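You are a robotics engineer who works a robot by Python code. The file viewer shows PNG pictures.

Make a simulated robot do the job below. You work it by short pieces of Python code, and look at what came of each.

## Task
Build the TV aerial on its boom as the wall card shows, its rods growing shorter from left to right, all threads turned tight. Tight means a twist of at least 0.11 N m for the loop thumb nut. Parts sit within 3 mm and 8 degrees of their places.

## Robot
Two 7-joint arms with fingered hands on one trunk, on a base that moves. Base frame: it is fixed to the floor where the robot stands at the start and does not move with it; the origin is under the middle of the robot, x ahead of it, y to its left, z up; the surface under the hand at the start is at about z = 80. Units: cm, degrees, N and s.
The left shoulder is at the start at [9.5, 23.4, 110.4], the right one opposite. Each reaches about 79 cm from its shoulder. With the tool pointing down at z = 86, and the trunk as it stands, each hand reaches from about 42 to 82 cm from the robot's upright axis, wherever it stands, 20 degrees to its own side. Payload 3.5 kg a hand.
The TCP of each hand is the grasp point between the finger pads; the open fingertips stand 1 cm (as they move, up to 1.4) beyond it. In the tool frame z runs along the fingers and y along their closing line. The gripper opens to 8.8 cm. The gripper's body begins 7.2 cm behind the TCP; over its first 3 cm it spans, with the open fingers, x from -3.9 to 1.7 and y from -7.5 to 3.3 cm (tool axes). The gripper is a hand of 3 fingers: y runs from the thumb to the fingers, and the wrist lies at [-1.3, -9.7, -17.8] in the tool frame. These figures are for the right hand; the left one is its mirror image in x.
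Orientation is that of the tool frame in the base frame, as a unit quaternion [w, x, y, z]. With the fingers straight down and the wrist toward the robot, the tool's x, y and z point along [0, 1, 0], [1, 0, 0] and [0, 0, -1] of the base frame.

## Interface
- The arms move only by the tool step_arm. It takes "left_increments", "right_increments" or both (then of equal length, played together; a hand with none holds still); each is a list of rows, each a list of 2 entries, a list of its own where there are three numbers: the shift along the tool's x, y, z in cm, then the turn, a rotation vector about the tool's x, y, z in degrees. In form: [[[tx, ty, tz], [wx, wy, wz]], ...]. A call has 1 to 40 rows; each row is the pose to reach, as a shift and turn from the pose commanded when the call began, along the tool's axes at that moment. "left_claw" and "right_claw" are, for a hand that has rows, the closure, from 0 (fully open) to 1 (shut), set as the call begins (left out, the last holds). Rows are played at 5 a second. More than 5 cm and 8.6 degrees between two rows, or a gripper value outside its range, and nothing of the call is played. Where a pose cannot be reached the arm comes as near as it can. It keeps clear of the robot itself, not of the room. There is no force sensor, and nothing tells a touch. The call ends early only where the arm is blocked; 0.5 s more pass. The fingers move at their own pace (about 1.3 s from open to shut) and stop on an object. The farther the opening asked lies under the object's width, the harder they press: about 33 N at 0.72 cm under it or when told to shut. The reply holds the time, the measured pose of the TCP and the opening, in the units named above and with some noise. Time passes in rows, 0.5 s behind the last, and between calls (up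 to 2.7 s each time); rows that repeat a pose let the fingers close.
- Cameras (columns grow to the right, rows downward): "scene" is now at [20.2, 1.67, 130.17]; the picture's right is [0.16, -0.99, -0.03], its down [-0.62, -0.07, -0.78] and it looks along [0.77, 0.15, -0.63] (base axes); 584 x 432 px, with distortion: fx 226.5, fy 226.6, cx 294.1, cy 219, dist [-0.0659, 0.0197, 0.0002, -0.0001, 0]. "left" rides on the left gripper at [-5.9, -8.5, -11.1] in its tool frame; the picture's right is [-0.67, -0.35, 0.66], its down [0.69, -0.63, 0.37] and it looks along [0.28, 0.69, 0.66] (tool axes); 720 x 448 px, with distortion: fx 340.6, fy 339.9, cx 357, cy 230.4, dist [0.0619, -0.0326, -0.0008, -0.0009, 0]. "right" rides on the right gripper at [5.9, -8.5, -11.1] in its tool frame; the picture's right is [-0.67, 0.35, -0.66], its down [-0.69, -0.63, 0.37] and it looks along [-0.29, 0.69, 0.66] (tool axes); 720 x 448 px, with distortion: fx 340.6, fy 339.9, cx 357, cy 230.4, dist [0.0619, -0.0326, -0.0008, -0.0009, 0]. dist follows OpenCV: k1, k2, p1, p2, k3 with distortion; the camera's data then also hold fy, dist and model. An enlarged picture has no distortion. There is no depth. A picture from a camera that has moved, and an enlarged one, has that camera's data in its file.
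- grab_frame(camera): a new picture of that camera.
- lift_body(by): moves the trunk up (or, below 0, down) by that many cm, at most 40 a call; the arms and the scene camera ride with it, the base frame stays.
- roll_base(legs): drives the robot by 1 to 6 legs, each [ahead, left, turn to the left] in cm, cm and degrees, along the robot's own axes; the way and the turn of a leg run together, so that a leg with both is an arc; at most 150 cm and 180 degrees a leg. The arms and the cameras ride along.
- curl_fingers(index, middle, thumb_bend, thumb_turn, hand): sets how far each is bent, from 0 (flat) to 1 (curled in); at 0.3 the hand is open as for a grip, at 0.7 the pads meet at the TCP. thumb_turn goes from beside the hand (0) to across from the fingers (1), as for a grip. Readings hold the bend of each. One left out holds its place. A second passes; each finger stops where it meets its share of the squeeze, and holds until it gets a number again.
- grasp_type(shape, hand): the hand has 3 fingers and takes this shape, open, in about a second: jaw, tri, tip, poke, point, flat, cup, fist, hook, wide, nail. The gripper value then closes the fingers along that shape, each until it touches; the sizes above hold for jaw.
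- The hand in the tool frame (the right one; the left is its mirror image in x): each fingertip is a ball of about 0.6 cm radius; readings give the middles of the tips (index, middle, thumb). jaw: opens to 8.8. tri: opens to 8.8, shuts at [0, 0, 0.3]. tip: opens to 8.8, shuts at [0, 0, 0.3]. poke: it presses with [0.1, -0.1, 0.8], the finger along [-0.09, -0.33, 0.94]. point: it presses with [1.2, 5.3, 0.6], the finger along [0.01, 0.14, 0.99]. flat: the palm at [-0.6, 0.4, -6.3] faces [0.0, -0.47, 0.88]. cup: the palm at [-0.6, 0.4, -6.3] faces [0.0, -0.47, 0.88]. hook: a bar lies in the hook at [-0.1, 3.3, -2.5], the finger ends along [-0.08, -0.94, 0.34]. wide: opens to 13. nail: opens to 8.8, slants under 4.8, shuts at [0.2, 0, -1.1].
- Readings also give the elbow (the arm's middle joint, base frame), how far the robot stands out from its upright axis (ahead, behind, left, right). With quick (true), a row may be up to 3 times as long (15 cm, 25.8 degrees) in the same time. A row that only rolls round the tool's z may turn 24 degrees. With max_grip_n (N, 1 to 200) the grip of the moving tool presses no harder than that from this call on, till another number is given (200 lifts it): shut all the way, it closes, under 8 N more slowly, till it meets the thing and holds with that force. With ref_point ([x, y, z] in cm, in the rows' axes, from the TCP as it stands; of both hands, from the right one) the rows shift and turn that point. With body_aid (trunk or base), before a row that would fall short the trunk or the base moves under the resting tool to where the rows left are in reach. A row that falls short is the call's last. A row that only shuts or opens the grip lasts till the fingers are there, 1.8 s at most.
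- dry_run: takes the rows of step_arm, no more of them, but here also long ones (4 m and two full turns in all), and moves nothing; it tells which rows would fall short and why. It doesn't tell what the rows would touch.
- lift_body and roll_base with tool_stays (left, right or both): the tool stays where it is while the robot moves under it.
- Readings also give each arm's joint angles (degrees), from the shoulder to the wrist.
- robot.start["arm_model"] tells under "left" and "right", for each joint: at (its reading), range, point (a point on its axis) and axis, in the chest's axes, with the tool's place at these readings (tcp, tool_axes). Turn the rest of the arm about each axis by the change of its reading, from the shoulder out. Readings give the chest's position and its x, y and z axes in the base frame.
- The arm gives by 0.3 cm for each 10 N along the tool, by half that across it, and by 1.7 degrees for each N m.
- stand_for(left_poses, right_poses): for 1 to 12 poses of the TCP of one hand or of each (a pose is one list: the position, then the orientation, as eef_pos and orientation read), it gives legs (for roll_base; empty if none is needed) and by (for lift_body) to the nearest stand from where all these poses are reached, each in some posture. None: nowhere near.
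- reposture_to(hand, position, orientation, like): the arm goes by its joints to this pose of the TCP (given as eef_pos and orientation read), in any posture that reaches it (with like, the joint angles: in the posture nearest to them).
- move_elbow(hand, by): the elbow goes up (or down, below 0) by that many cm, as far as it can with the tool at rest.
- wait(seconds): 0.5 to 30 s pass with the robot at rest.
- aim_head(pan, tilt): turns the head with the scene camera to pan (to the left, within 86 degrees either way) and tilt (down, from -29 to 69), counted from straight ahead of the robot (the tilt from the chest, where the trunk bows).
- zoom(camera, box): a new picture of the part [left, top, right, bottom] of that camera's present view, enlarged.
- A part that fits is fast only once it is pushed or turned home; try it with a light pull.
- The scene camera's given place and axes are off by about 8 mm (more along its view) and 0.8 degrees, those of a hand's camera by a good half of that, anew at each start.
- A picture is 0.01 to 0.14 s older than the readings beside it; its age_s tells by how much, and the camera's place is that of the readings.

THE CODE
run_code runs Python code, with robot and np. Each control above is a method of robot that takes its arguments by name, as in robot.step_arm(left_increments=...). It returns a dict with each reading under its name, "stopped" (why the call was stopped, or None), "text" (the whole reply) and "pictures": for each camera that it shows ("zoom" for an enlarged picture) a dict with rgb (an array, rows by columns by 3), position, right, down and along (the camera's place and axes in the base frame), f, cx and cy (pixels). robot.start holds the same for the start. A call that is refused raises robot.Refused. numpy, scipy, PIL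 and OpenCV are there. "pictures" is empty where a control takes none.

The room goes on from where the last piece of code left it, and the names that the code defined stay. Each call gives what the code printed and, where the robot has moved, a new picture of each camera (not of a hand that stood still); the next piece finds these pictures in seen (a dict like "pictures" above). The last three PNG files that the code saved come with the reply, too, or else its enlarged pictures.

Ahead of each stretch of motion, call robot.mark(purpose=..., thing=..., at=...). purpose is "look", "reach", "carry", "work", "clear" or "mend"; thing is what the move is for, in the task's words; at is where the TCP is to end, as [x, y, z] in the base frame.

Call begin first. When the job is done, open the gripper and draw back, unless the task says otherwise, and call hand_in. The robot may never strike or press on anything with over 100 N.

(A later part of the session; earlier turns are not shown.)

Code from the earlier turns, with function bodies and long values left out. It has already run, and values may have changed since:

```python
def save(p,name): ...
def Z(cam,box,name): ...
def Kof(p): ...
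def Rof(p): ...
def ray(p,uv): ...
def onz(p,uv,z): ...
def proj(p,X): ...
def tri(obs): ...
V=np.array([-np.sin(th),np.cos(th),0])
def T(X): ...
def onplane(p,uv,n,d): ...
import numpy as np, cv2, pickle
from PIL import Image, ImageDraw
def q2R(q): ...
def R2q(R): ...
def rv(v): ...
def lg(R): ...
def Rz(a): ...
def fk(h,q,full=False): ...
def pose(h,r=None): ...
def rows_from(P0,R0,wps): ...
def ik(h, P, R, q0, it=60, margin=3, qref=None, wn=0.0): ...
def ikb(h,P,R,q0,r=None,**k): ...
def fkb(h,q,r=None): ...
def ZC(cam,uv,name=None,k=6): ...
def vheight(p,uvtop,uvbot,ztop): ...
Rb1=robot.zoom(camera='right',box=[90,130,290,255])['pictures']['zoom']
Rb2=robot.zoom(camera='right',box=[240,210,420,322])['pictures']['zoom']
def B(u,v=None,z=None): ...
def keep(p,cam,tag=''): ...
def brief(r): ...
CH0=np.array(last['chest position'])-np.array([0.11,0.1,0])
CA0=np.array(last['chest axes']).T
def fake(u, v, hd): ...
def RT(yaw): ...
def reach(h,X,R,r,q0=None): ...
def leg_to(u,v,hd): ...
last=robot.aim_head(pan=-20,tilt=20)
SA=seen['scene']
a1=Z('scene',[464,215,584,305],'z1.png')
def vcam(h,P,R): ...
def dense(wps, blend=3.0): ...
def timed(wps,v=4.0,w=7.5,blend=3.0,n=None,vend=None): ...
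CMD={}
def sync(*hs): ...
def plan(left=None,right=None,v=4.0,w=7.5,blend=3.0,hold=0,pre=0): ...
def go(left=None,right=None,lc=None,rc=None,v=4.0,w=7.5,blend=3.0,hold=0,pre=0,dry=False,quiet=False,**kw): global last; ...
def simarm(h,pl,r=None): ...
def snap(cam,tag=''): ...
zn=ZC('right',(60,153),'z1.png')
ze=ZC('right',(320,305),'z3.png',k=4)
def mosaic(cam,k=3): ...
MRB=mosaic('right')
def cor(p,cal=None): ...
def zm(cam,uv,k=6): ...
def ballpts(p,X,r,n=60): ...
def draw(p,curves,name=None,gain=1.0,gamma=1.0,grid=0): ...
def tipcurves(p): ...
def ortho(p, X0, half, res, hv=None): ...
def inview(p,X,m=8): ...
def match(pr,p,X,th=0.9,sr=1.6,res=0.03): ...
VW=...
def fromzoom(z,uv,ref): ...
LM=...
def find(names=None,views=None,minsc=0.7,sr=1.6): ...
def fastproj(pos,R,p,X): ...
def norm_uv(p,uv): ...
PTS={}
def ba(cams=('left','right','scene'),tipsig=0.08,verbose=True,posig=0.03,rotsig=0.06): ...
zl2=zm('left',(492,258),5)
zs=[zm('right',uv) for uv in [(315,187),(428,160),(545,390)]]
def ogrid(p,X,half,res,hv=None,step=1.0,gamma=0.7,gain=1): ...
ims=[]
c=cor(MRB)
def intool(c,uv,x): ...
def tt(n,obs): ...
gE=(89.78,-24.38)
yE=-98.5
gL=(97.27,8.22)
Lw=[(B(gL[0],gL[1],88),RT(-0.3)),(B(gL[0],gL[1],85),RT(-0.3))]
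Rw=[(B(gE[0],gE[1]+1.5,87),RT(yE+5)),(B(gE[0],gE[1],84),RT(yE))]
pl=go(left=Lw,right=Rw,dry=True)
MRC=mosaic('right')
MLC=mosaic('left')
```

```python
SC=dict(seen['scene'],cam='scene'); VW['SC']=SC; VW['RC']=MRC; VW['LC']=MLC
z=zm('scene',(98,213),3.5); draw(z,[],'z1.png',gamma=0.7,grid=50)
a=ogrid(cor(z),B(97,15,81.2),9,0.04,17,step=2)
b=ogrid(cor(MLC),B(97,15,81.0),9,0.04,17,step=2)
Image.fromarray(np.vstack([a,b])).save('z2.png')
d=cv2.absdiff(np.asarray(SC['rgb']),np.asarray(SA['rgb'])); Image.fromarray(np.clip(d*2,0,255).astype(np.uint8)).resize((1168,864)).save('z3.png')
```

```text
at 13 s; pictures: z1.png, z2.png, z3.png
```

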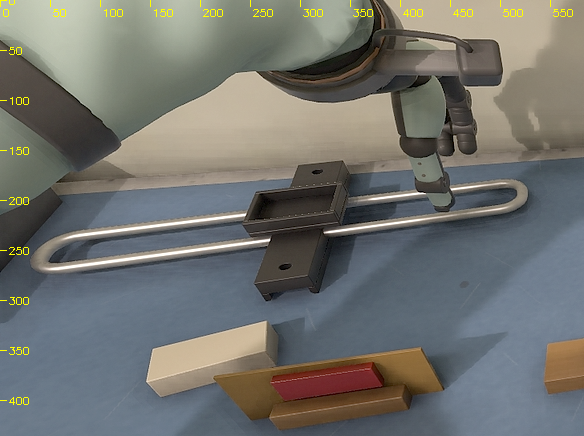

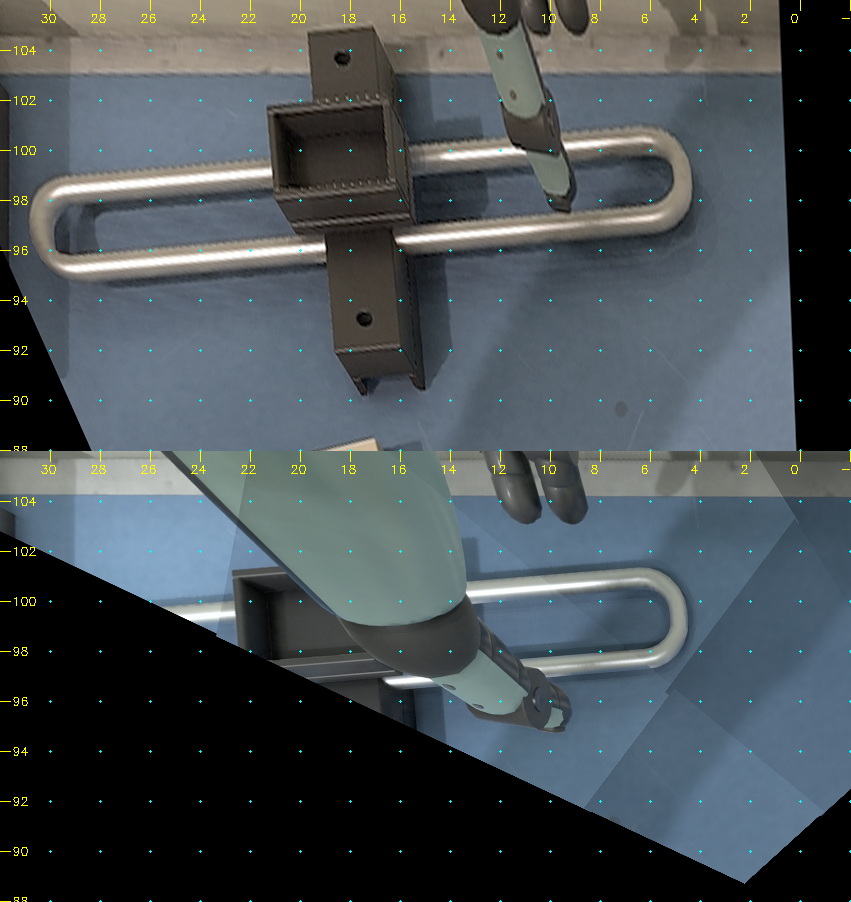

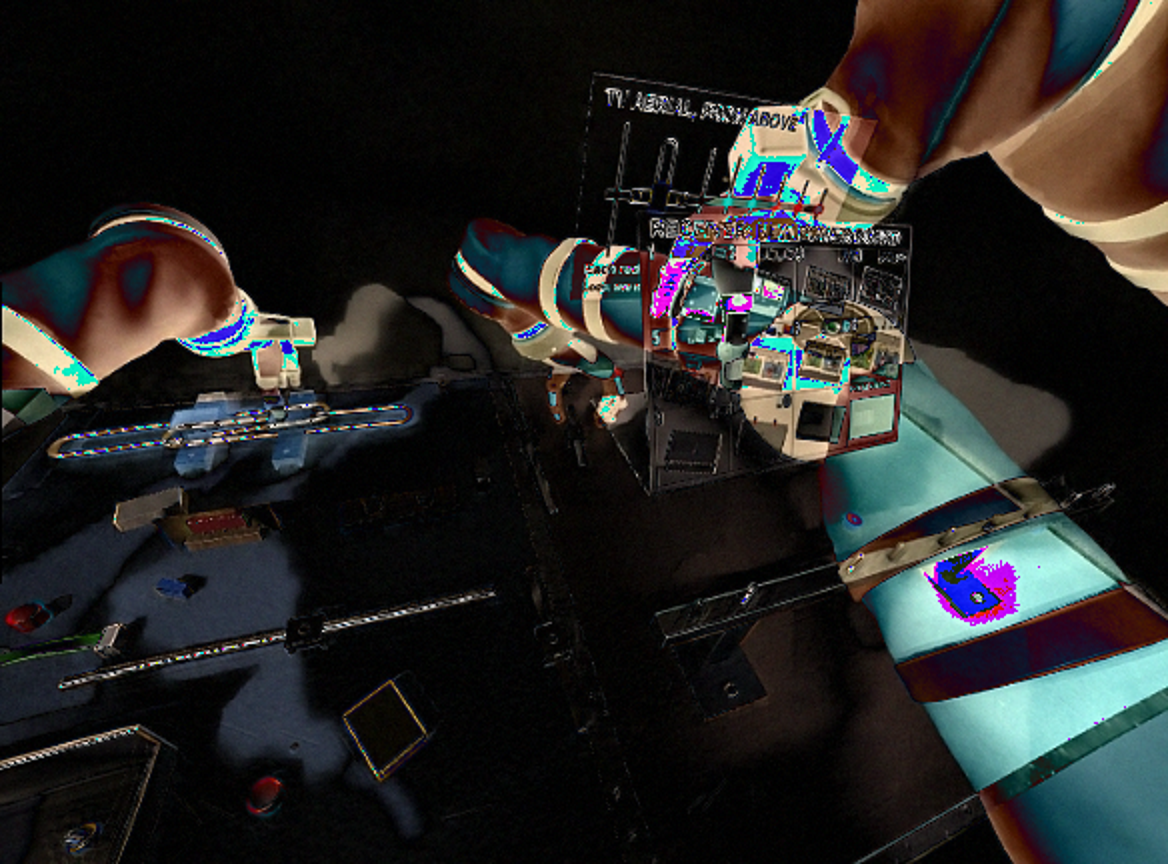

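```python
LM['capF']=('RB',(738*1.5,317*1.5),81.05,1.0)
LM['plate']=('RB',LM['plate'][1],80.18,0.9)
find(names=['nutS','holeE','plate','holeD','brownBL','blueBR','nut2','holeC','hole1','boltL'],views=['RC','SC'],sr=0.6,minsc=0.75)
find(names=['capF'],views=['RC'],sr=0.6)
ba()
zsc=z
hs=[onz(cor(z),uv,81.45) for uv in [(317,171.5),(284.5,266.5)]]; print([T(h) for h in hs],T(np.mean(hs,0)),np.degrees(np.arctan2(*T(hs[0]-hs[1])[[1,0]])))
Image.fromarray(ogrid(cor(MRC),B(89.8,-24.4,PTS['holeE'][2]),2.5,0.01,step=1,gamma=0.5)).save('z1.png')
```

```text
blueBR  SC:0.90[-0.0, -0.0]
brownBL  SC:0.96[0.1, -0.0]
nut2  SC:0.52[0.1, -0.0]
nutS  SC:0.19[0.5, 0.4] RC:0.85[-0.1, 0.1]
holeD  SC:0.86[-0.0, 0.0]
holeE  SC:0.67[0.0, 0.0] RC:0.74[0.0, 0.0]
plate  SC:0.98[-0.0, -0.0] RC:0.94[-0.1, 0.1]
holeC  SC:0.73[0.1, -0.0]
hole1  SC:0.85[0.0, 0.1]
boltL  SC:0.70[0.0, -0.1]
capF  RC:0.90[-0.1, 0.2]
left [-0.08 -0.17  0.71 -0.43  0.28 -0.44] sd [0.06 0.06 0.11 0.1  0.12 0.13]
right [-0.34 -0.07 -0.1   0.16 -0.27  0.26] sd [0.06 0.06 0.1  0.12 0.12 0.12]
scene [ 0.52 -0.35  0.02  0.17 -0.36  0.04] sd [0.18 0.2  0.14 0.18 0.14 0.14]
blueBR [105.29 -15.61  79.89] [0.14 0.07 0.18] {'RB': 0.1, 'RA': 0.5, 'L0': 0.2, 'LL': 0.5, 'S0': 0.2, 'S1': 0.3, 'SA': 0.3, 'SC': 0.1}
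brownBL [105.29 -17.66  79.85] [0.12 0.08 0.16] {'RB': 0.1, 'R0': 0.2, 'RA': 0.4, 'L0': 0.3, 'LL': 0.2, 'S0': 0.3, 'S1': 0.4, 'SA': 0.1, 'SC': 0.2}
nut2 [102.87  -9.37  81.3 ] [0.11 0.07 0.15] {'RB': 0.1, 'RA': 0.3, 'LB': 0.0}
nutS [ 99.99 -25.92  81.4 ] [0.07 0.08 0.13] {'RB': 0.3, 'R0': 0.3, 'RL': 0.6, 'RA': 0.2, 'L0': 0.4, 'RC': 0.1}
holeD [ 90.12 -18.24  81.43] [0.06 0.07 0.11] {'RB': 0.1, 'R0': 0.6, 'RA': 0.1, 'L0': 0.1, 'LL': 0.3, 'S0': 0.4, 'S1': 0.4, 'SA': 0.2, 'SC': 0.2}
holeE [ 89.78 -24.32  81.45] [0.06 0.08 0.11] {'RB': 0.1, 'R0': 0.5, 'RL': 0.2, 'RA': 0.1, 'L0': 0.2, 'S0': 0.4}
plate [ 98.   -29.02  80.16] [0.06 0.08 0.12] {'RB': 0.2, 'R0': 0.5, 'RL': 0.1, 'RA': 0.1, 'L0': 0.2, 'S0': 0.3, 'SA': 0.1, 'SC': 0.2, 'RC': 0.2}
nutS2 [ 69.35 -51.52  81.23] [0.1  0.1  0.14] {'RB': 0.1, 'R0': 0.3, 'RL': 0.1, 'SA': 0.5}
loopN [92.14  8.25 81.44] [0.09 0.06 0.15] {'LB': 0.1, 'L0': 0.7, 'LL': 0.4, 'LA': 0.5, 'S0': 0.6, 'S1': 0.2, 'SL': 0.3, 'SA': 0.5}
loopF [102.59   8.21  81.37] [0.17 0.08 0.21] {'LB': 0.1, 'L0': 0.3, 'LL': 0.2, 'LA': 0.2, 'SL': 0.2, 'SA': 0.2}
holeC [ 64.87 -14.59  81.32] [0.16 0.1  0.24] {'LL': 0.4, 'L0': 0.5, 'S0': 0.4, 'S1': 0.2, 'SA': 0.4}
hole1 [70.34  4.27 81.27] [0.15 0.08 0.24] {'LL': 0.5, 'L0': 0.8, 'S1': 0.4, 'SL': 0.6, 'SA': 0.3, 'S0': 0.2, 'SC': 0.2}
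lidc [59.08 -1.52 80.37] [0.11 0.08 0.23] {'LL': 0.3, 'L0': 0.2, 'S0': 0.9, 'S1': 1.4, 'SL': 0.7, 'SA': 0.6}
boltL [ 57.48 -27.67  80.46] [0.13 0.08 0.27] {'RL': 0.4, 'R0': 0.4, 'S0': 0.3, 'SA': 0.3}
capF [102.87 -34.94  81.14] [0.37 0.54 0.47] {'RB': 0.3, 'RC': 0.2}
tips [[-0.11, -0.01], [-0.01, -0.06], [0.07, 0.03], [0.07, -0.02], [0.05, -0.04], [-0.13, 0.03]]
pose err {}
[array([103.28,  18.12,  81.45]), array([92.94, 17.26, 81.45])] [98.11 17.69 81.45] 4.775256757501385
at 13 s; pictures: z1.png
```

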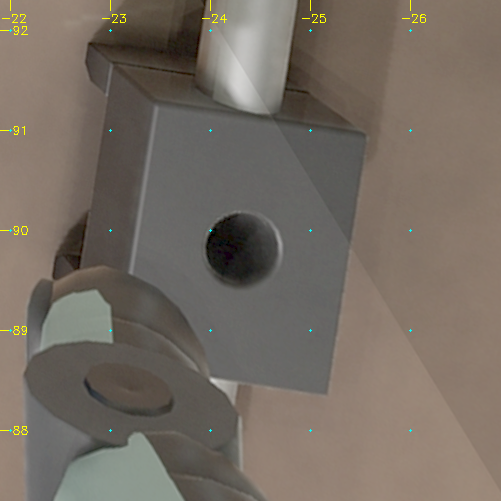

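```python
def err(h):
    P,R=pose(h); return P-CMD[h][0],R@CMD[h][1].T
def comp(h,P,R,k=1.0):
    e,E=err(h); return (P-k*e,rv(-k*lg(E))@R)
gE=(89.81,-24.33); gL=(98.11,17.69); yL=4.8
robot.mark(purpose='reach',thing='loop and shortest rod',at=[float(x) for x in B(*gL,82.45)])
go(left=[(B(gL[0],gL[1],84.6),RT(yL))],right=[comp('right',B(*gE,81.40),RT(yE))],hold=1)
print(last['right_fingertips'],last['left_fingertips'])
zr=zm('right',(350,300),3); zL=zm('left',(385,310),2.5)
draw(cor(zr),tipcurves(cor(zr)),'z1.png',gamma=0.6)
Image.fromarray(ogrid(cor(zL),B(*gL,82.58),4,0.0125,step=1,gamma=0.5)).save('z2.png')
```

```text
t=14.9 stop=None
 left: T=[98.02 17.52 84.87] rot=[-0.2 -0.   5. ] w=5.02 q=[98, 48, -51, 62, 82, -88, 64] elb=[63. 31. 97.]
 right: T=[ 89.77 -24.2   81.43] rot=[  0.   -0.2 -98.6] w=3.56 q=[120, 35, -103, 49, -139, 132, -95] elb=[ 65. -28. 104.]
 base T=[20.79 -3.8 ] hd=15.2 chest=[29.14 -4.03 98.05] cx=[0.8962, 0.2432, -0.3711] travel=[-7.7, 37.8] out=[83.4, 25.6, 42.2, 32.7]
  err left [-0.09 -0.17  0.27] [-0.16 -0.03  0.15]
  err right [-0.1   0.03  0.14] [-0.22 -0.24 -0.04]
[[0.53, 2.35, 0.36], [-0.89, 2.37, 0.32], [-0.03, -2.4, 0.2]] [[-0.47, 3.16, 0.3], [0.82, 3.13, 0.34], [0.01, -3.1, 0.31]]
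at 15 s; pictures: scene, right, left, z1.png, z2.png
```

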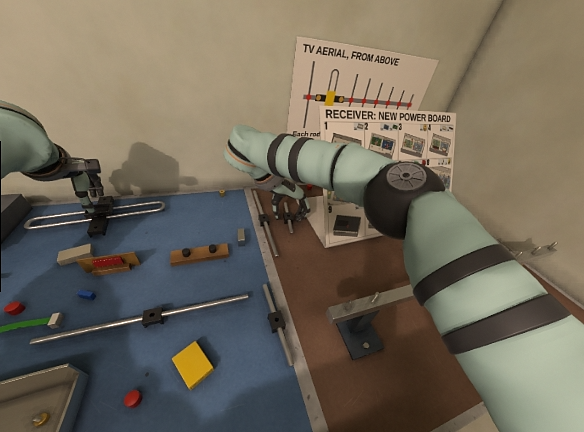

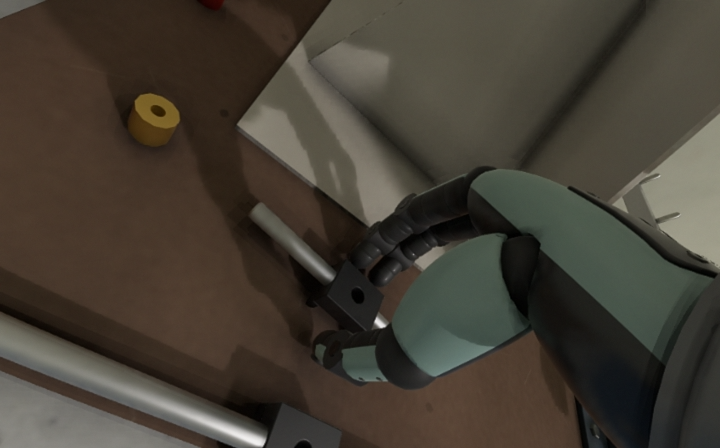

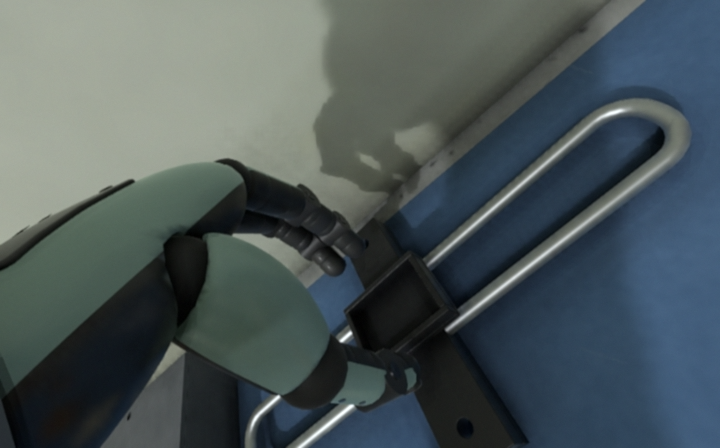

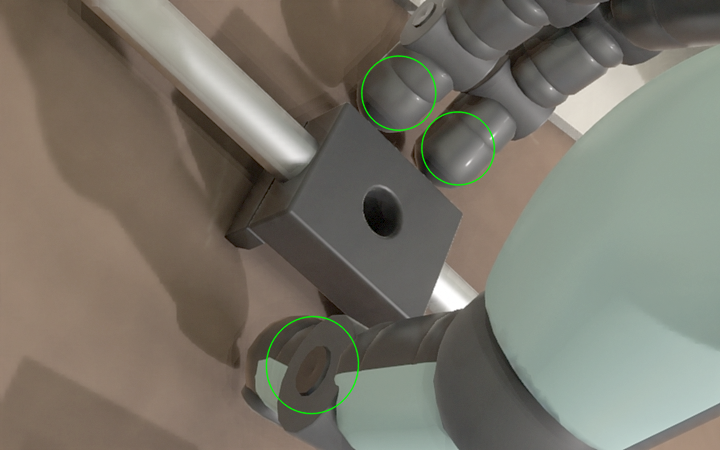

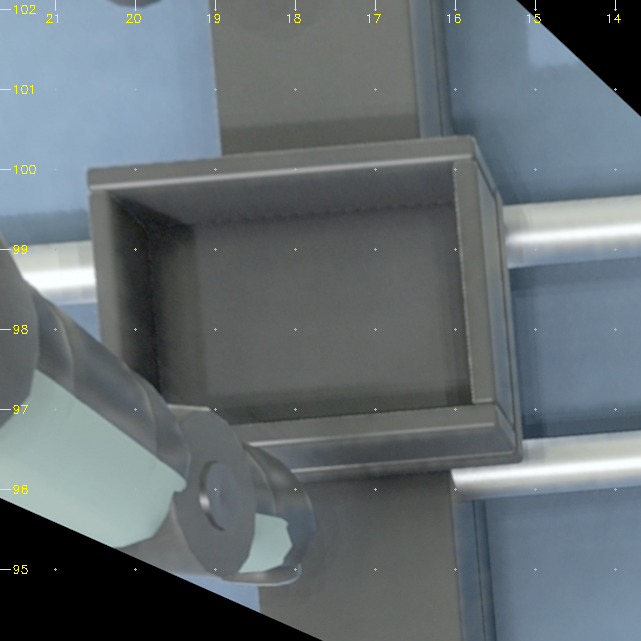

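```python
zh=zm('left',(464,425),6); 
def darkblob(p,uv,rad,thr=None):
    g=cv2.GaussianBlur(cv2.cvtColor(np.asarray(p['rgb']),cv2.COLOR_RGB2GRAY),(0,0),1.5).astype(float)
    yy,xx=np.mgrid[:g.shape[0],:g.shape[1]]; m=(xx-uv[0])**2+(yy-uv[1])**2<rad**2
    t=thr or (np.percentile(g[m],3)*.35+np.percentile(g[m],80)*.65); b=m&(g<t); return np.array([xx[b].mean(),yy[b].mean()])
Image.fromarray(ogrid(cor(zh),B(92.9,17.3,81.45),1.6,0.008,step=0.5,gamma=0.5)).save('z1.png')
cL=cor(zL)
def from_ortho(p,u,v,z): return proj(p,B(u,v,z))
for (u,v),s in [((100.0,20.58),(243.5,196.5)),((100.42,15.78),(342,183.5)),((97.02,15.48),(341,211))]:
    X,e=tri([(cL,from_ortho(cL,u,v,82.58)),(cor(zsc),s)]); print(T(X),e)
Image.fromarray(draw(zsc,[],gamma=.6)[150:250,230:370]).resize((840,600),Image.BICUBIC).save('z2.png')
```

```text
[100.82  21.52  81.44] [0.11, 0.11]
[100.99  16.01  81.81] [0.03, 0.03]
[97.32 15.38 82.1 ] [0.26, 0.26]
at 15 s; pictures: z1.png, z2.png
```

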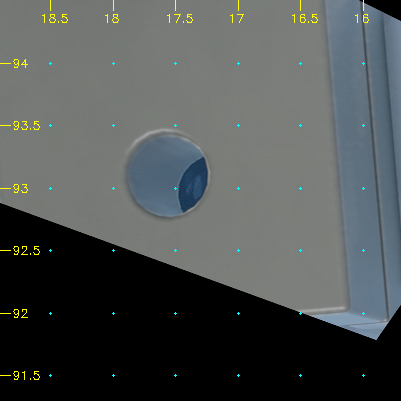

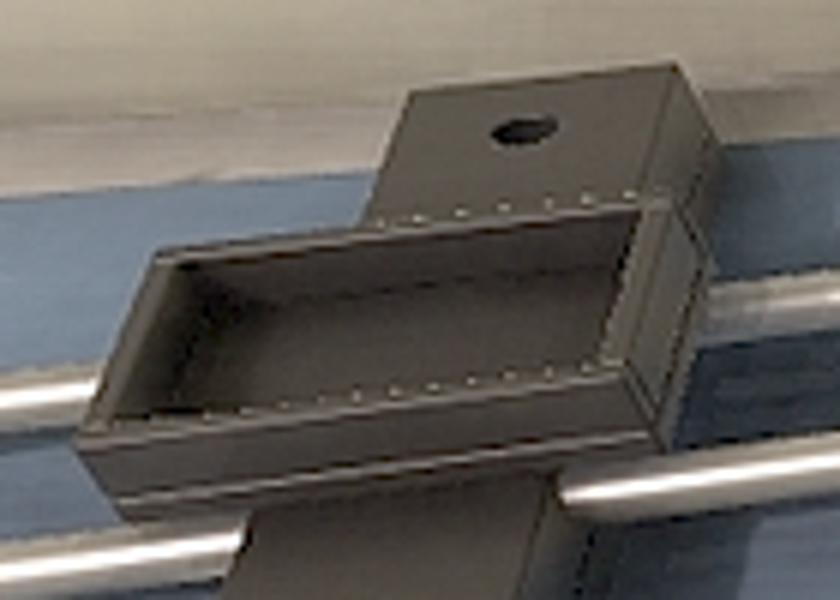

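```python
def c6(x,y): return (230+(x+.5)/6-.5,150+(y+.5)/6-.5)
for (u,v),s in [((100.0,20.58),c6(155,253)),((100.42,15.78),c6(668,193)),((96.83,15.48),c6(625,370))]:
    X,e=tri([(cL,from_ortho(cL,u,v,82.58)),(cor(zsc),s)]); print(T(X),e)
X,e=tri([(cor(zh),from_ortho(cor(zh),93.12,17.56,81.45)),(cor(zsc),(284.5,266.5))]); print(T(X),e)
print(T(cL['position']))
zq=zm('left',(420,300),4); Image.fromarray(ogrid(cor(zq),B(*gL,82.58),3,0.01,step=0.5,gamma=0.5)).save('z1.png')
Image.fromarray(ogrid(cor(zl2),B(97.27,8.22,82.58),3,0.01,step=0.5,gamma=0.5)).save('z2.png')
```

```text
[100.15  20.6   82.32] [0.14, 0.14]
[100.76  15.91  82.12] [0.03, 0.03]
[96.93 15.42 82.44] [0.11, 0.11]
[93.17 17.51 81.28] [0.12, 0.12]
[90.77 11.27 95.78]
at 15 s; pictures: z1.png, z2.png
```

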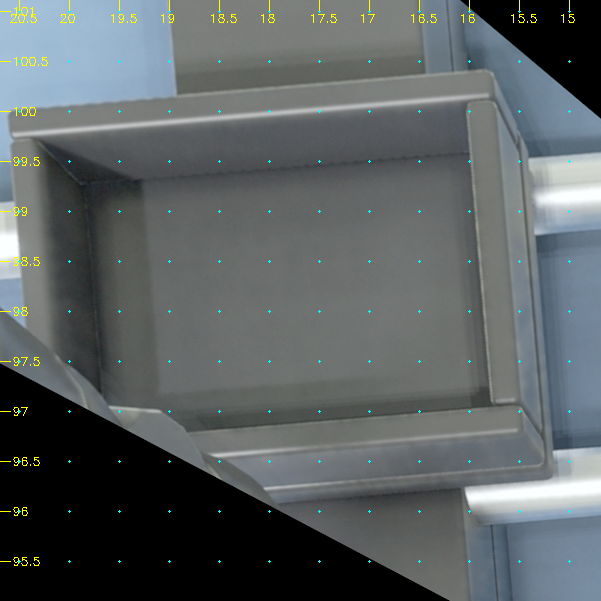

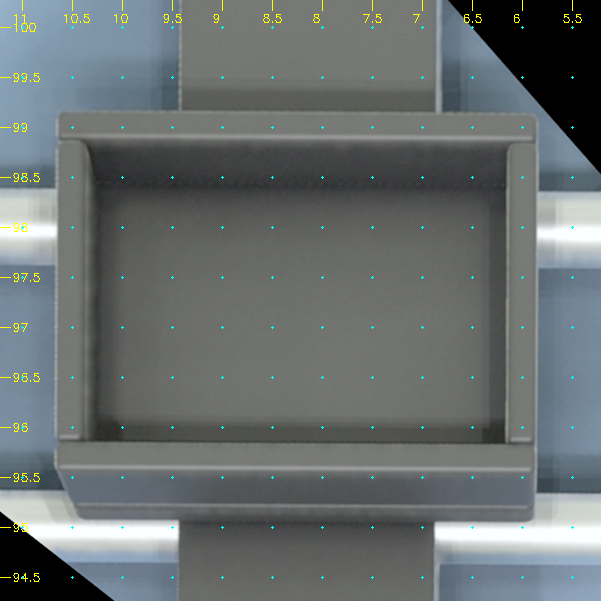

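```python
gL=(98.34,17.98)
e,_=err('left')
go(left=[(B(gL[0],gL[1],82.46)-np.array([0,0,0.17]),RT(yL))],right=[CMD['right']],rc=1.0,hold=1,max_grip_n=15)
print(last['right_fingertips'],last['left_fingertips'])
```

```text
t=16.0 stop=None
 left: T=[98.35 18.04 82.56] rot=[-0.1 -0.1  5. ] w=4.98 q=[96, 48, -52, 62, 79, -85, 63] elb=[62. 31. 96.]
 right: T=[ 89.72 -24.19  81.41] rot=[ -0.3   0.1 -98.6] w=1.84 q=[120, 34, -104, 48, -138, 132, -96] elb=[ 65. -29. 104.]
 base T=[20.79 -3.8 ] hd=15.2 chest=[29.12 -4.04 98.06] cx=[0.8963, 0.2432, -0.3708] travel=[-7.7, 37.8] out=[83.8, 25.6, 42.2, 32.5]
  err left [0.01 0.06 0.27] [-0.07 -0.09  0.15]
  err right [-0.16  0.03  0.12] [-0.24  0.1  -0.04]
[[0.45, 1.41, 0.28], [-0.9, 1.42, 0.26], [0.05, -1.84, 0.33]] [[-0.47, 3.16, 0.3], [0.82, 3.13, 0.34], [0.01, -3.1, 0.31]]
at 16 s; pictures: scene, right, left
```

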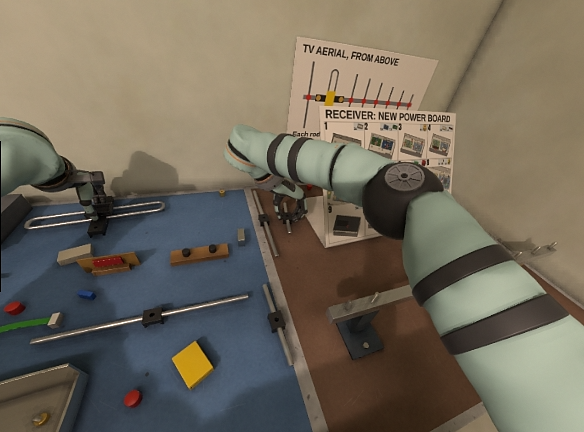

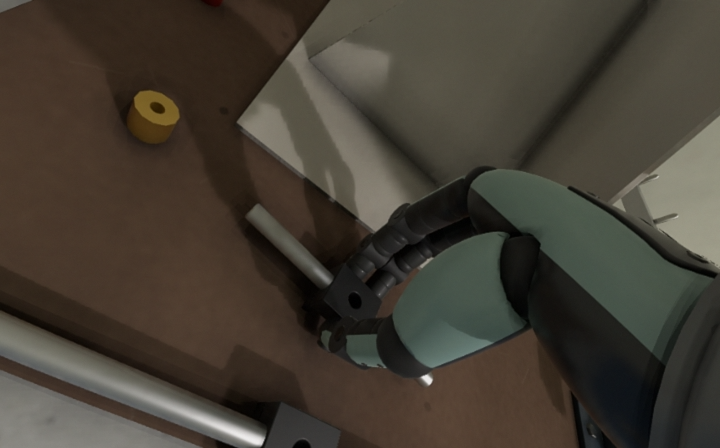

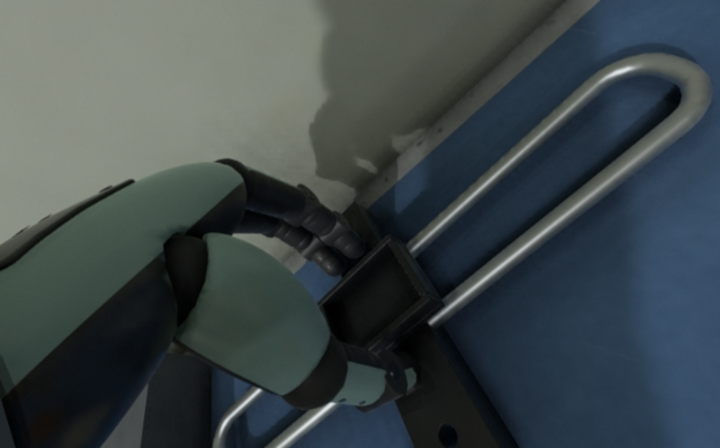

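```python
go(left=[(CMD['left'][0]-np.array([0,0,0.1]),CMD['left'][1])],lc=1.0,hold=2,max_grip_n=20)
print(last['left_fingertips'])
zr=zm('right',(352,300),5); zL=zm('left',(385,310),3)
Image.fromarray(np.hstack([draw(cor(zr),tipcurves(cor(zr)),gamma=0.6),draw(cor(zL),tipcurves(cor(zL)),gamma=0.6)])).save('z1.png')
```

```text
t=17.5 stop=None
 left: T=[98.42 17.83 82.62] rot=[-0.2 -0.   5. ] w=3.05 q=[96, 48, -52, 62, 79, -85, 63] elb=[63. 31. 96.]
 right: T=[ 89.72 -24.19  81.4 ] rot=[ -0.3   0.1 -98.6] w=1.67 q=[120, 34, -104, 48, -138, 132, -96] elb=[ 65. -29. 104.]
 base T=[20.79 -3.8 ] hd=15.2 chest=[29.11 -4.04 98.05] cx=[0.8963, 0.2432, -0.3707] travel=[-7.7, 37.8] out=[83.2, 25.6, 42.1, 32.5]
  err left [ 0.08 -0.15  0.43] [-0.16 -0.03  0.15]
[[-0.48, 2.03, 0.4], [1.03, 2.02, 0.25], [0.0, -2.28, 0.16]]
at 17 s; pictures: scene, left, z1.png
```

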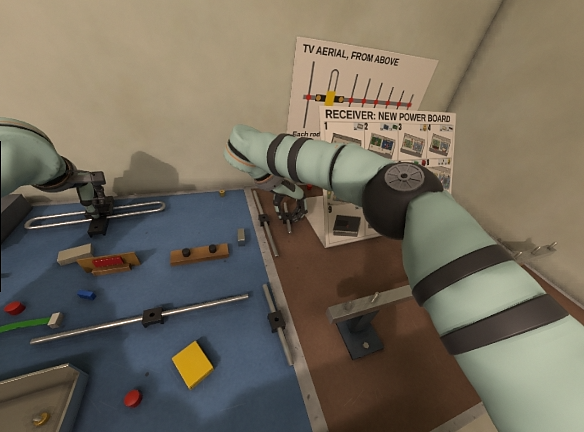

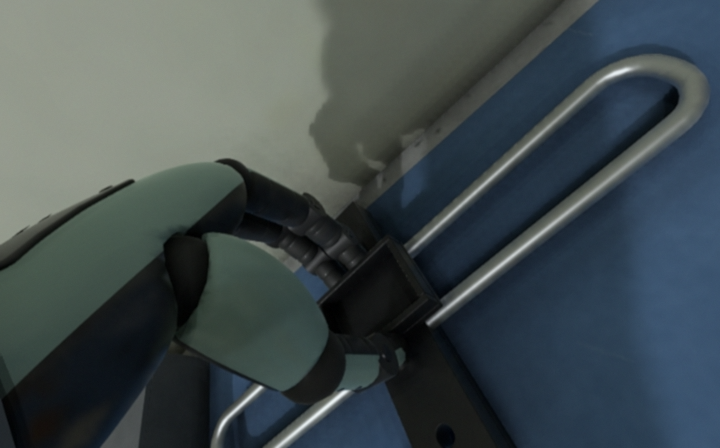

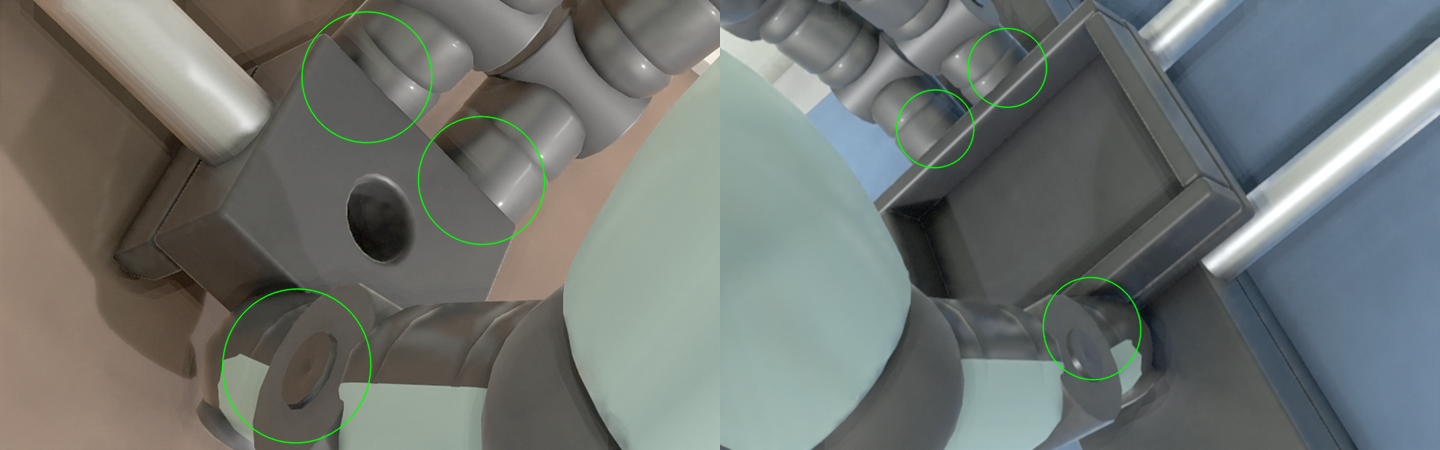

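```python
print(last['right_fingertips'])
Rb1['cam']='right';Rb2['cam']='right'
zs1=zm('scene',(362,305),6)
draw(zs1,[],'z1.png',gamma=0.7,grid=50)
ims=[Image.fromarray(draw(VW['RL'],[],gamma=.7)[y-30:y+30,x-30:x+30]).resize((360,360),Image.BICUBIC) for x,y in [(170,108),(220,142),(317,206),(351,230)]]
Image.fromarray(np.hstack(ims)).save('z2.png')
for n,(p,uv) in enumerate([(Rb1,(191,123)),(Rb1,(346,207)),(Rb1,(651,383)),(Rb2,(260,186)),(Rb2,(418,275)),(Rb2,(556,355))]):
    s=[(358.7,236),(375,233.8),(413,230),(429.5,229),(452.5,226.5),(474,224.5)][n]
    tt(n,[(p,uv),('S0',s)])
for s,a in [((452.5,226.5),None),((474,224.5),(65,236)),((495,222),(176,206)),((516.3,220),(277,180)),((536.5,217.5),(365,157))]: pass
for a in [(65,236),(176,206),(277,180),(365,157),(447,136)]: print(T(onz(cor(a1),a,88.6)))
```

```text
[[0.57, 1.22, 0.32], [-1.01, 1.29, 0.32], [0.03, -1.64, 0.18]]
0 [ 60.9  -23.19  90.48] [0.07, 0.07]
1 [ 60.99 -27.55  90.58] [0.06, 0.06]
2 [ 61.05 -38.04  90.48] [0.05, 0.05]
3 [ 61.06 -42.87  90.18] [0.02, 0.02]
4 [ 60.88 -49.29  90.45] [0.08, 0.08]
5 [ 61.06 -56.02  90.16] [0.05, 0.05]
[ 61.56 -52.38  88.6 ]
[ 61.59 -59.43  88.6 ]
[ 61.55 -66.44  88.6 ]
[ 61.54 -73.19  88.6 ]
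[ 61.51 -80.02  88.6 ]
at 17 s; pictures: z1.png, z2.png
```

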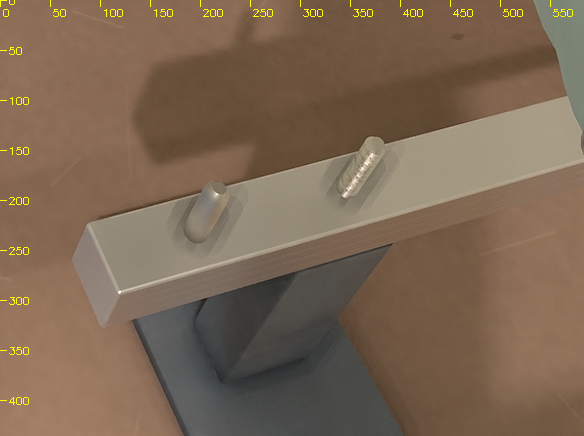

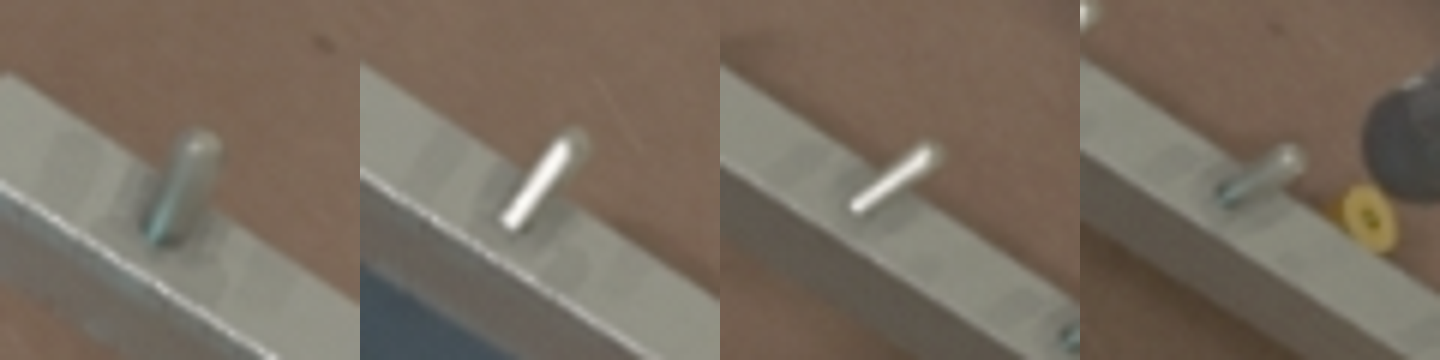

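```python
s0=cor(VW['S0'])
Image.fromarray(draw(VW['S0'],[],gamma=.8)[205:255,490:560]).resize((980,700),Image.BICUBIC).save('z1.png')
print(T(onz(s0,(519.3,235.2),81.3)),T(onz(cor(a1),(271,250),80.1)))
for z in (90.3,):
    for a in [(65,236),(176,206),(277,180),(365,157),(447,136)]: print(T(onz(cor(a1),a,z)))
for a in [(408,146),(452,168)]: print('end',T(onz(cor(a1),a,88.5)))
for a in [(100,78),(400,290),(560,410)]: print('edge',T(onz(cor(a1),a,79.85)))
Image.fromarray(ogrid(cor(a1),B(62,-76,80.3),8,0.025,step=2)).save('z2.png')
Image.fromarray(ogrid(s0,B(62,-76,81.3),8,0.025,step=2)).save('z3.png')
```

```text
[ 63.19 -78.01  81.3 ] [ 61.68 -77.16  80.1 ]
[ 60.82 -49.74  90.3 ]
[ 60.84 -56.37  90.3 ]
[ 60.81 -62.97  90.3 ]
[ 60.8  -69.31  90.3 ]
[ 60.77 -75.74  90.3 ]
end [ 61.57 -76.94  88.5 ]
end [ 60.01 -77.5   88.5 ]
edge [ 74.72 -81.65  79.85]
edge [ 58.   -82.4   79.85]
edge [ 51.06 -82.16  79.85]
at 17 s; pictures: z1.png, z2.png, z3.png
```

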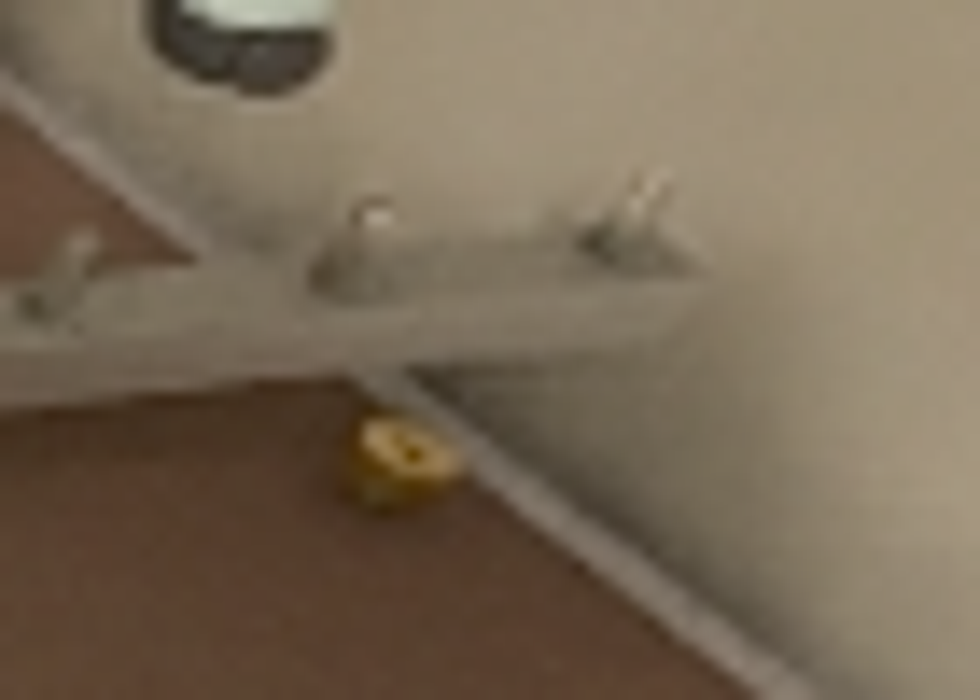

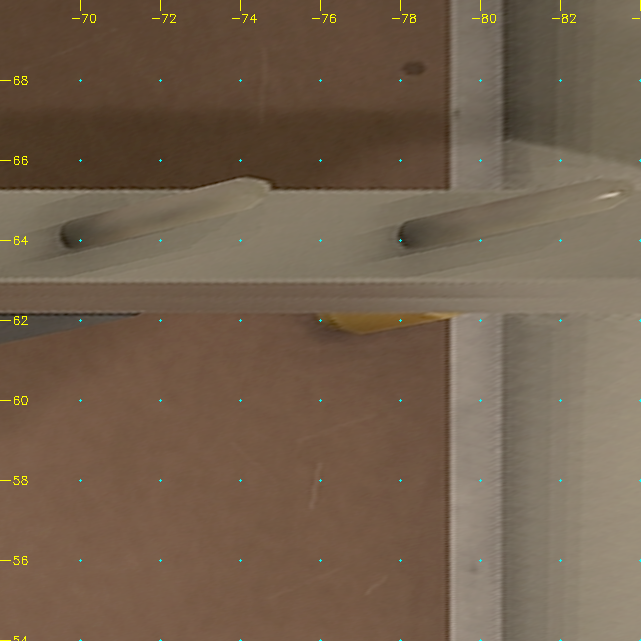

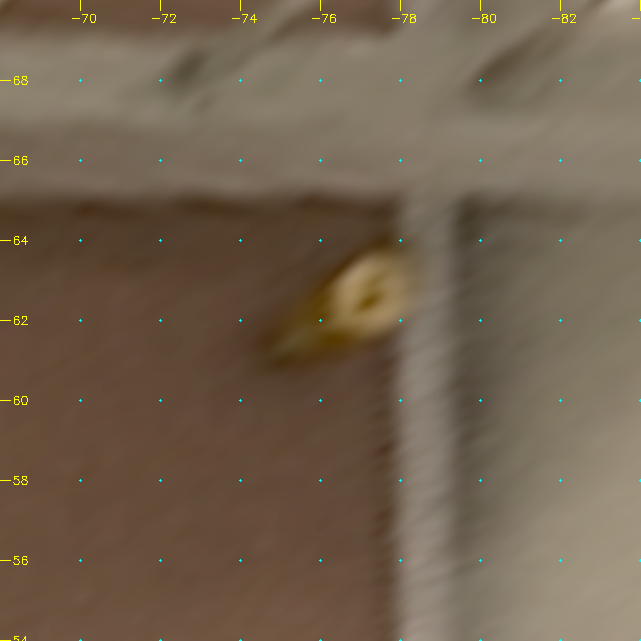

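```python
gD=(90.13,-18.25); yD=-89.5
robot.mark(purpose='reach',thing='second longest rod',at=[float(x) for x in B(*gD,81.4)])
PL=CMD['left'][0]; PR=CMD['right'][0]; up=np.array([0,0,1.])
e,_=err('right')
go(right=[CMD['right']],rc=0.6,hold=0,quiet=True); print(last['right_gripper_width'],last['time_s'])
go(left=[(PL+3*up,CMD['left'][1]),(B(90,19,94),RT(0))],right=[(PR+2.6*up,CMD['right'][1]),(B(gD[0]+0.1,gD[1],84),RT(yD)),(B(gD[0]+0.1,gD[1]-0.03,81.28),RT(yD))],blend=1.0,v=2.0,hold=1)
print(last['right_fingertips'],last['left_fingertips'])
zr=zm('right',(350,300),4)
Image.fromarray(ogrid(cor(zr),B(*gD,81.45),2.5,0.01,step=0.5,gamma=0.5)).save('z1.png')
```

```text
3.35 19.0
t=21.9 stop=None
 left: T=[90.1  19.07 94.17] rot=[ 0.1 -0.1  0.4] w=2.79 q=[101, 63, -48, 85, 98, -103, 74] elb=[ 59.  37. 101.]
 right: T=[ 90.21 -18.48  81.46] rot=[ -0.1  -0.4 -89.7] w=3.35 q=[122, 27, -104, 46, -137, 129, -98] elb=[ 64. -25. 104.]
 base T=[20.79 -3.8 ] hd=15.2 chest=[29.1  -3.83 98.08] cx=[0.8971, 0.2433, -0.3688] travel=[-7.7, 37.8] out=[77.2, 25.6, 48.3, 29.7]
  err left [0.1  0.07 0.17] [ 0.09 -0.07  0.37]
  err right [-0.02 -0.2   0.18] [-0.33 -0.16 -0.21]
[[0.45, 2.32, 0.43], [-0.99, 2.38, 0.31], [-0.02, -2.37, 0.23]] [[-0.51, 1.9, 0.28], [1.03, 2.02, 0.25], [0.0, -2.28, 0.16]]
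at 22 s; pictures: scene, right, left, z1.png
```

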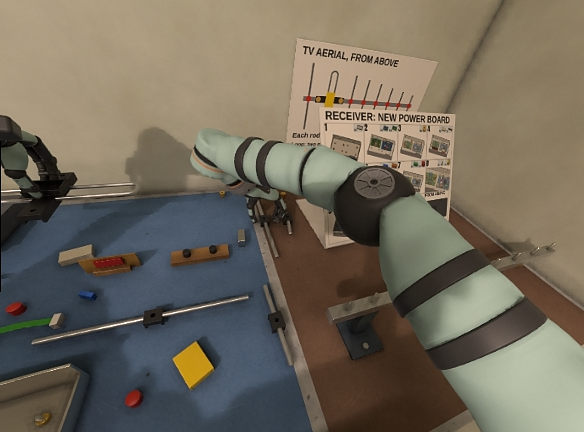

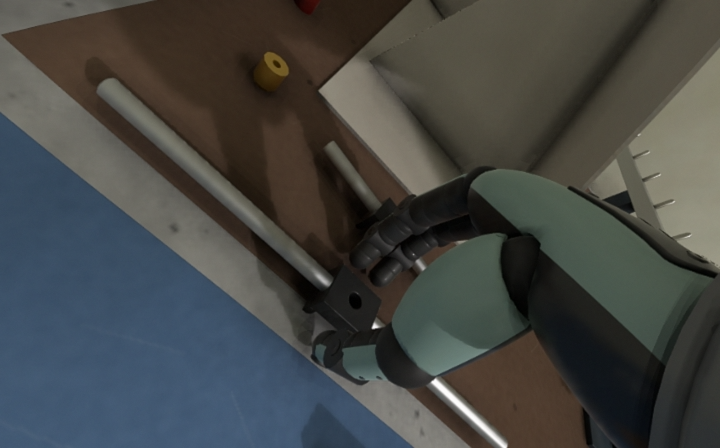

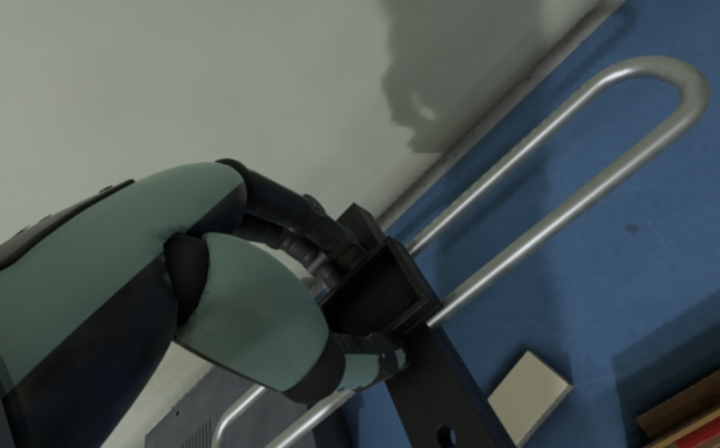

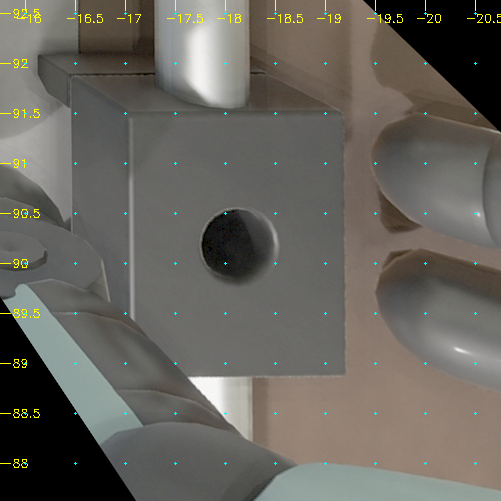

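```python
go(right=[(CMD['right'][0]+B(0,0.15,-0.03),CMD['right'][1])],rc=1.0,hold=2,max_grip_n=15)
print(last['right_fingertips'])
CH={-10:(CH0,CA0),0:(np.array([3.52,-0.1,109.43]),np.array(robot.start['chest axes']).T)}
def fake(u,v,hd,tr=0):
    c,A=CH[tr]; return {'chest position':B(u,v,0)+Rz(hd)@c,'chest axes':(Rz(hd)@A).T}
QL0=np.array([80,45,-55,90,90,-85,45.]); QR0=np.array([100,45,-85,90,-152,120,-100.])
def tiltR(yaw,t):  # wrist leans toward +u by t
    return rv(V*t)@RT(yaw)
def yawrange(h,X,r,q0,y0=-60):
    out=[]
    for sg in (1,-1):
        q,a,b,e=reach(h,X,RT(y0),r,q0); y=y0; emin=99
        if a+b>1: return None
        while abs(y)<200:
            q2,a,b=ikb(h,B(X),RT(y+sg*10),q,r=r,it=20,margin=6)
            if a+b>0.5 or np.abs(q2-q).max()>25: break
            q=q2; y+=sg*10; emin=min(emin,T(fkb(h,q,r)[2][3])[1])
        out+= [y,round(emin)]
    return out
for stand in [(8,-22,0),(12,-22,0),(12,-22,-15),(12,-28,0),(12,-15,-15),(16,-18,-10)]:
    r=fake(*stand); print(stand)
    for h,q0 in (('right',QR0),('left',QL0)):
        print('   yaw',h,[yawrange(h,(61,v,90.7),r,q0) for v in (-27.5,-38)])
    for h,n,X,R in [('left','loop',(61,-32.8,91),RT(-90)),('right','d',(61,-43,90),RT(-90)),('right','s8',(61,-75.6,90),RT(-90)),('right','n1',(69.4,-51.5,81),RT(-90)),('right','n2',(62.7,-77.3,81),tiltR(-90,25))]:
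        q,a,b,e=reach(h,X,R,r,QL0 if h=='left' else QR0); print('  ',h,n,q.round(0),round(a,1),round(b,1),e.round(0))
```

```text
t=23.7 stop=None
 left: T=[90.1  19.08 94.16] rot=[ 0.1 -0.1  0.4] w=2.78 q=[101, 63, -48, 85, 98, -103, 74] elb=[ 59.  37. 101.]
 right: T=[ 90.17 -18.26  81.44] rot=[ -0.1  -0.4 -89.7] w=1.61 q=[122, 26, -104, 45, -137, 129, -98] elb=[ 65. -24. 104.]
 base T=[20.79 -3.8 ] hd=15.2 chest=[29.1  -3.82 98.08] cx=[0.8971, 0.2432, -0.3689] travel=[-7.7, 37.8] out=[77.3, 25.6, 48.3, 29.5]
  err right [-0.06 -0.13  0.19] [-0.33 -0.16 -0.21]
[[0.53, 1.34, 0.35], [-0.86, 1.43, 0.32], [0.03, -1.65, 0.3]]
(8, -22, 0)
   yaw right [[40, -59, -100, -42], [30, -66, -140, -53]]
   yaw left [[20, -1, -160, -3], [60, -23, -160, -16]]
   left loop [ 75.  42. -48.  93. 108. -82.   7.] 0.0 0.0 [ 52.   3. 102.]
   right d [ 107.   26.  -90.   73. -152.  136.  -90.] 0.0 0.0 [ 40. -54. 114.]
   right s8 [  94.   58.  -85.   66. -151.  109. -109.] 0.0 0.0 [ 32. -69. 112.]
   right n1 [  95.   10.  -86.   26. -154.  110. -103.] 0.0 0.0 [ 41. -48. 105.]
   right n2 [  86.   53.  -88.   65. -161.  133. -133.] 12.4 5.7 [ 32. -69. 107.]
(12, -22, 0)
   yaw right [[50, -61, -130, -45], [40, -68, -200, -55]]
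   yaw left [[10, 0, -160, 0], [50, -22, -170, -14]]
   left loop [ 74.  44. -49. 102. 105. -81.  15.] 0.0 0.0 [ 56.   4. 102.]
   right d [ 107.   31.  -89.   86. -153.  140.  -84.] 0.0 0.0 [ 44. -56. 114.]
   right s8 [  93.   66.  -85.   80. -152.  111. -105.] 0.0 0.0 [ 32. -72. 113.]
   right n1 [  94.   25.  -88.   56. -156.  119.  -93.] 0.0 0.0 [ 44. -55. 107.]
   right n2 [  88.   28.  -95.   11. -144.  108. -142.] 0.1 0.3 [ 43. -58. 104.]
(12, -22, -15)
   yaw right [[30, -57, -70, -40], [30, -64, -120, -51]]
   yaw left [[0, 1, -160, 1], [0, -10, -170, -11]]
   left loop [ 61.  68. -42. 118. 104. -73.  20.] 0.0 0.0 [ 59.   5. 104.]
   right d [ 111.    7.  -88.   63. -152.  133.  -94.] 0.0 0.0 [ 38. -52. 113.]
   right s8 [  99.   37.  -85.   55. -152.  107. -113.] 0.0 0.0 [ 31. -67. 111.]
   right n1 [ 100.  -20.  -77.    5. -156.   96. -114.] 8.0 16.3 [ 37. -39. 104.]
   right n2 [ 100.   10. -131.   29. -101.  109. -136.] 14.7 14.6 [ 37. -56. 106.]
(12, -28, 0)
   yaw right [[50, -62, -100, -44], [40, -70, -200, -55]]
   yaw left [[10, 0, -150, 1], [60, -27, -160, -11]]
   left loop [ 69.  54. -46. 109. 109. -80.  11.] 0.0 0.0 [ 54.   4. 103.]
   right d [ 109.   21.  -89.   79. -152.  142.  -83.] 0.0 0.0 [ 45. -57. 114.]
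   right s8 [  96.   63.  -87.   87. -154.  118. -100.] 0.0 0.0 [ 34. -77. 114.]
   right n1 [  96.   16.  -88.   51. -156.  122.  -91.] 0.0 0.0 [ 45. -57. 106.]
   right n2 [  92.   35.  -98.   38. -146.  118. -130.] 0.0 0.0 [ 42. -67. 107.]
(12, -15, -15)
   yaw right [[30, -55, -100, -41], [20, -61, -130, -50]]
   yaw left [[0, 0, -170, 0], [10, -11, -180, -14]]
   left loop [ 69.  55. -47. 109. 100. -77.  25.] 0.0 0.0 [ 61.   5. 103.]
   right d [ 108.   17.  -88.   68. -153.  130.  -95.] 0.0 0.0 [ 37. -50. 113.]
   right s8 [  97.   34.  -82.   37. -149.   97. -123.] 0.0 0.0 [ 32. -59. 110.]
   right n1 [  96.   -7.  -78.    6. -158.   99. -113.] 2.6 1.2 [ 38. -40. 104.]
   right n2 [  87.   35.  -86.   54. -160.  122. -139.] 15.1 9.6 [ 30. -60. 105.]
(16, -18, -10)
   yaw right [[40, -60, -200, -44], [30, -66, -200, -54]]
   yaw left [[0, -2, -170, 1], [0, -11, -180, -12]]
   left loop [ 70.  53. -49. 116.  98. -78.  30.] 0.0 0.0 [ 63.   5. 103.]
   right d [ 108.   27.  -88.   88. -153.  137.  -86.] 0.0 0.0 [ 42. -55. 114.]
   right s8 [  95.   57.  -84.   73. -152.  107. -110.] 0.0 0.0 [ 31. -68. 112.]
   right n1 [  95.   19.  -88.   55. -157.  116.  -95.] 0.0 0.0 [ 43. -53. 106.]
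   right n2 [  91.   25.  -95.   18. -146.  107. -141.] 2.2 0.3 [ 41. -57. 105.]
at 24 s; pictures: scene, right
```

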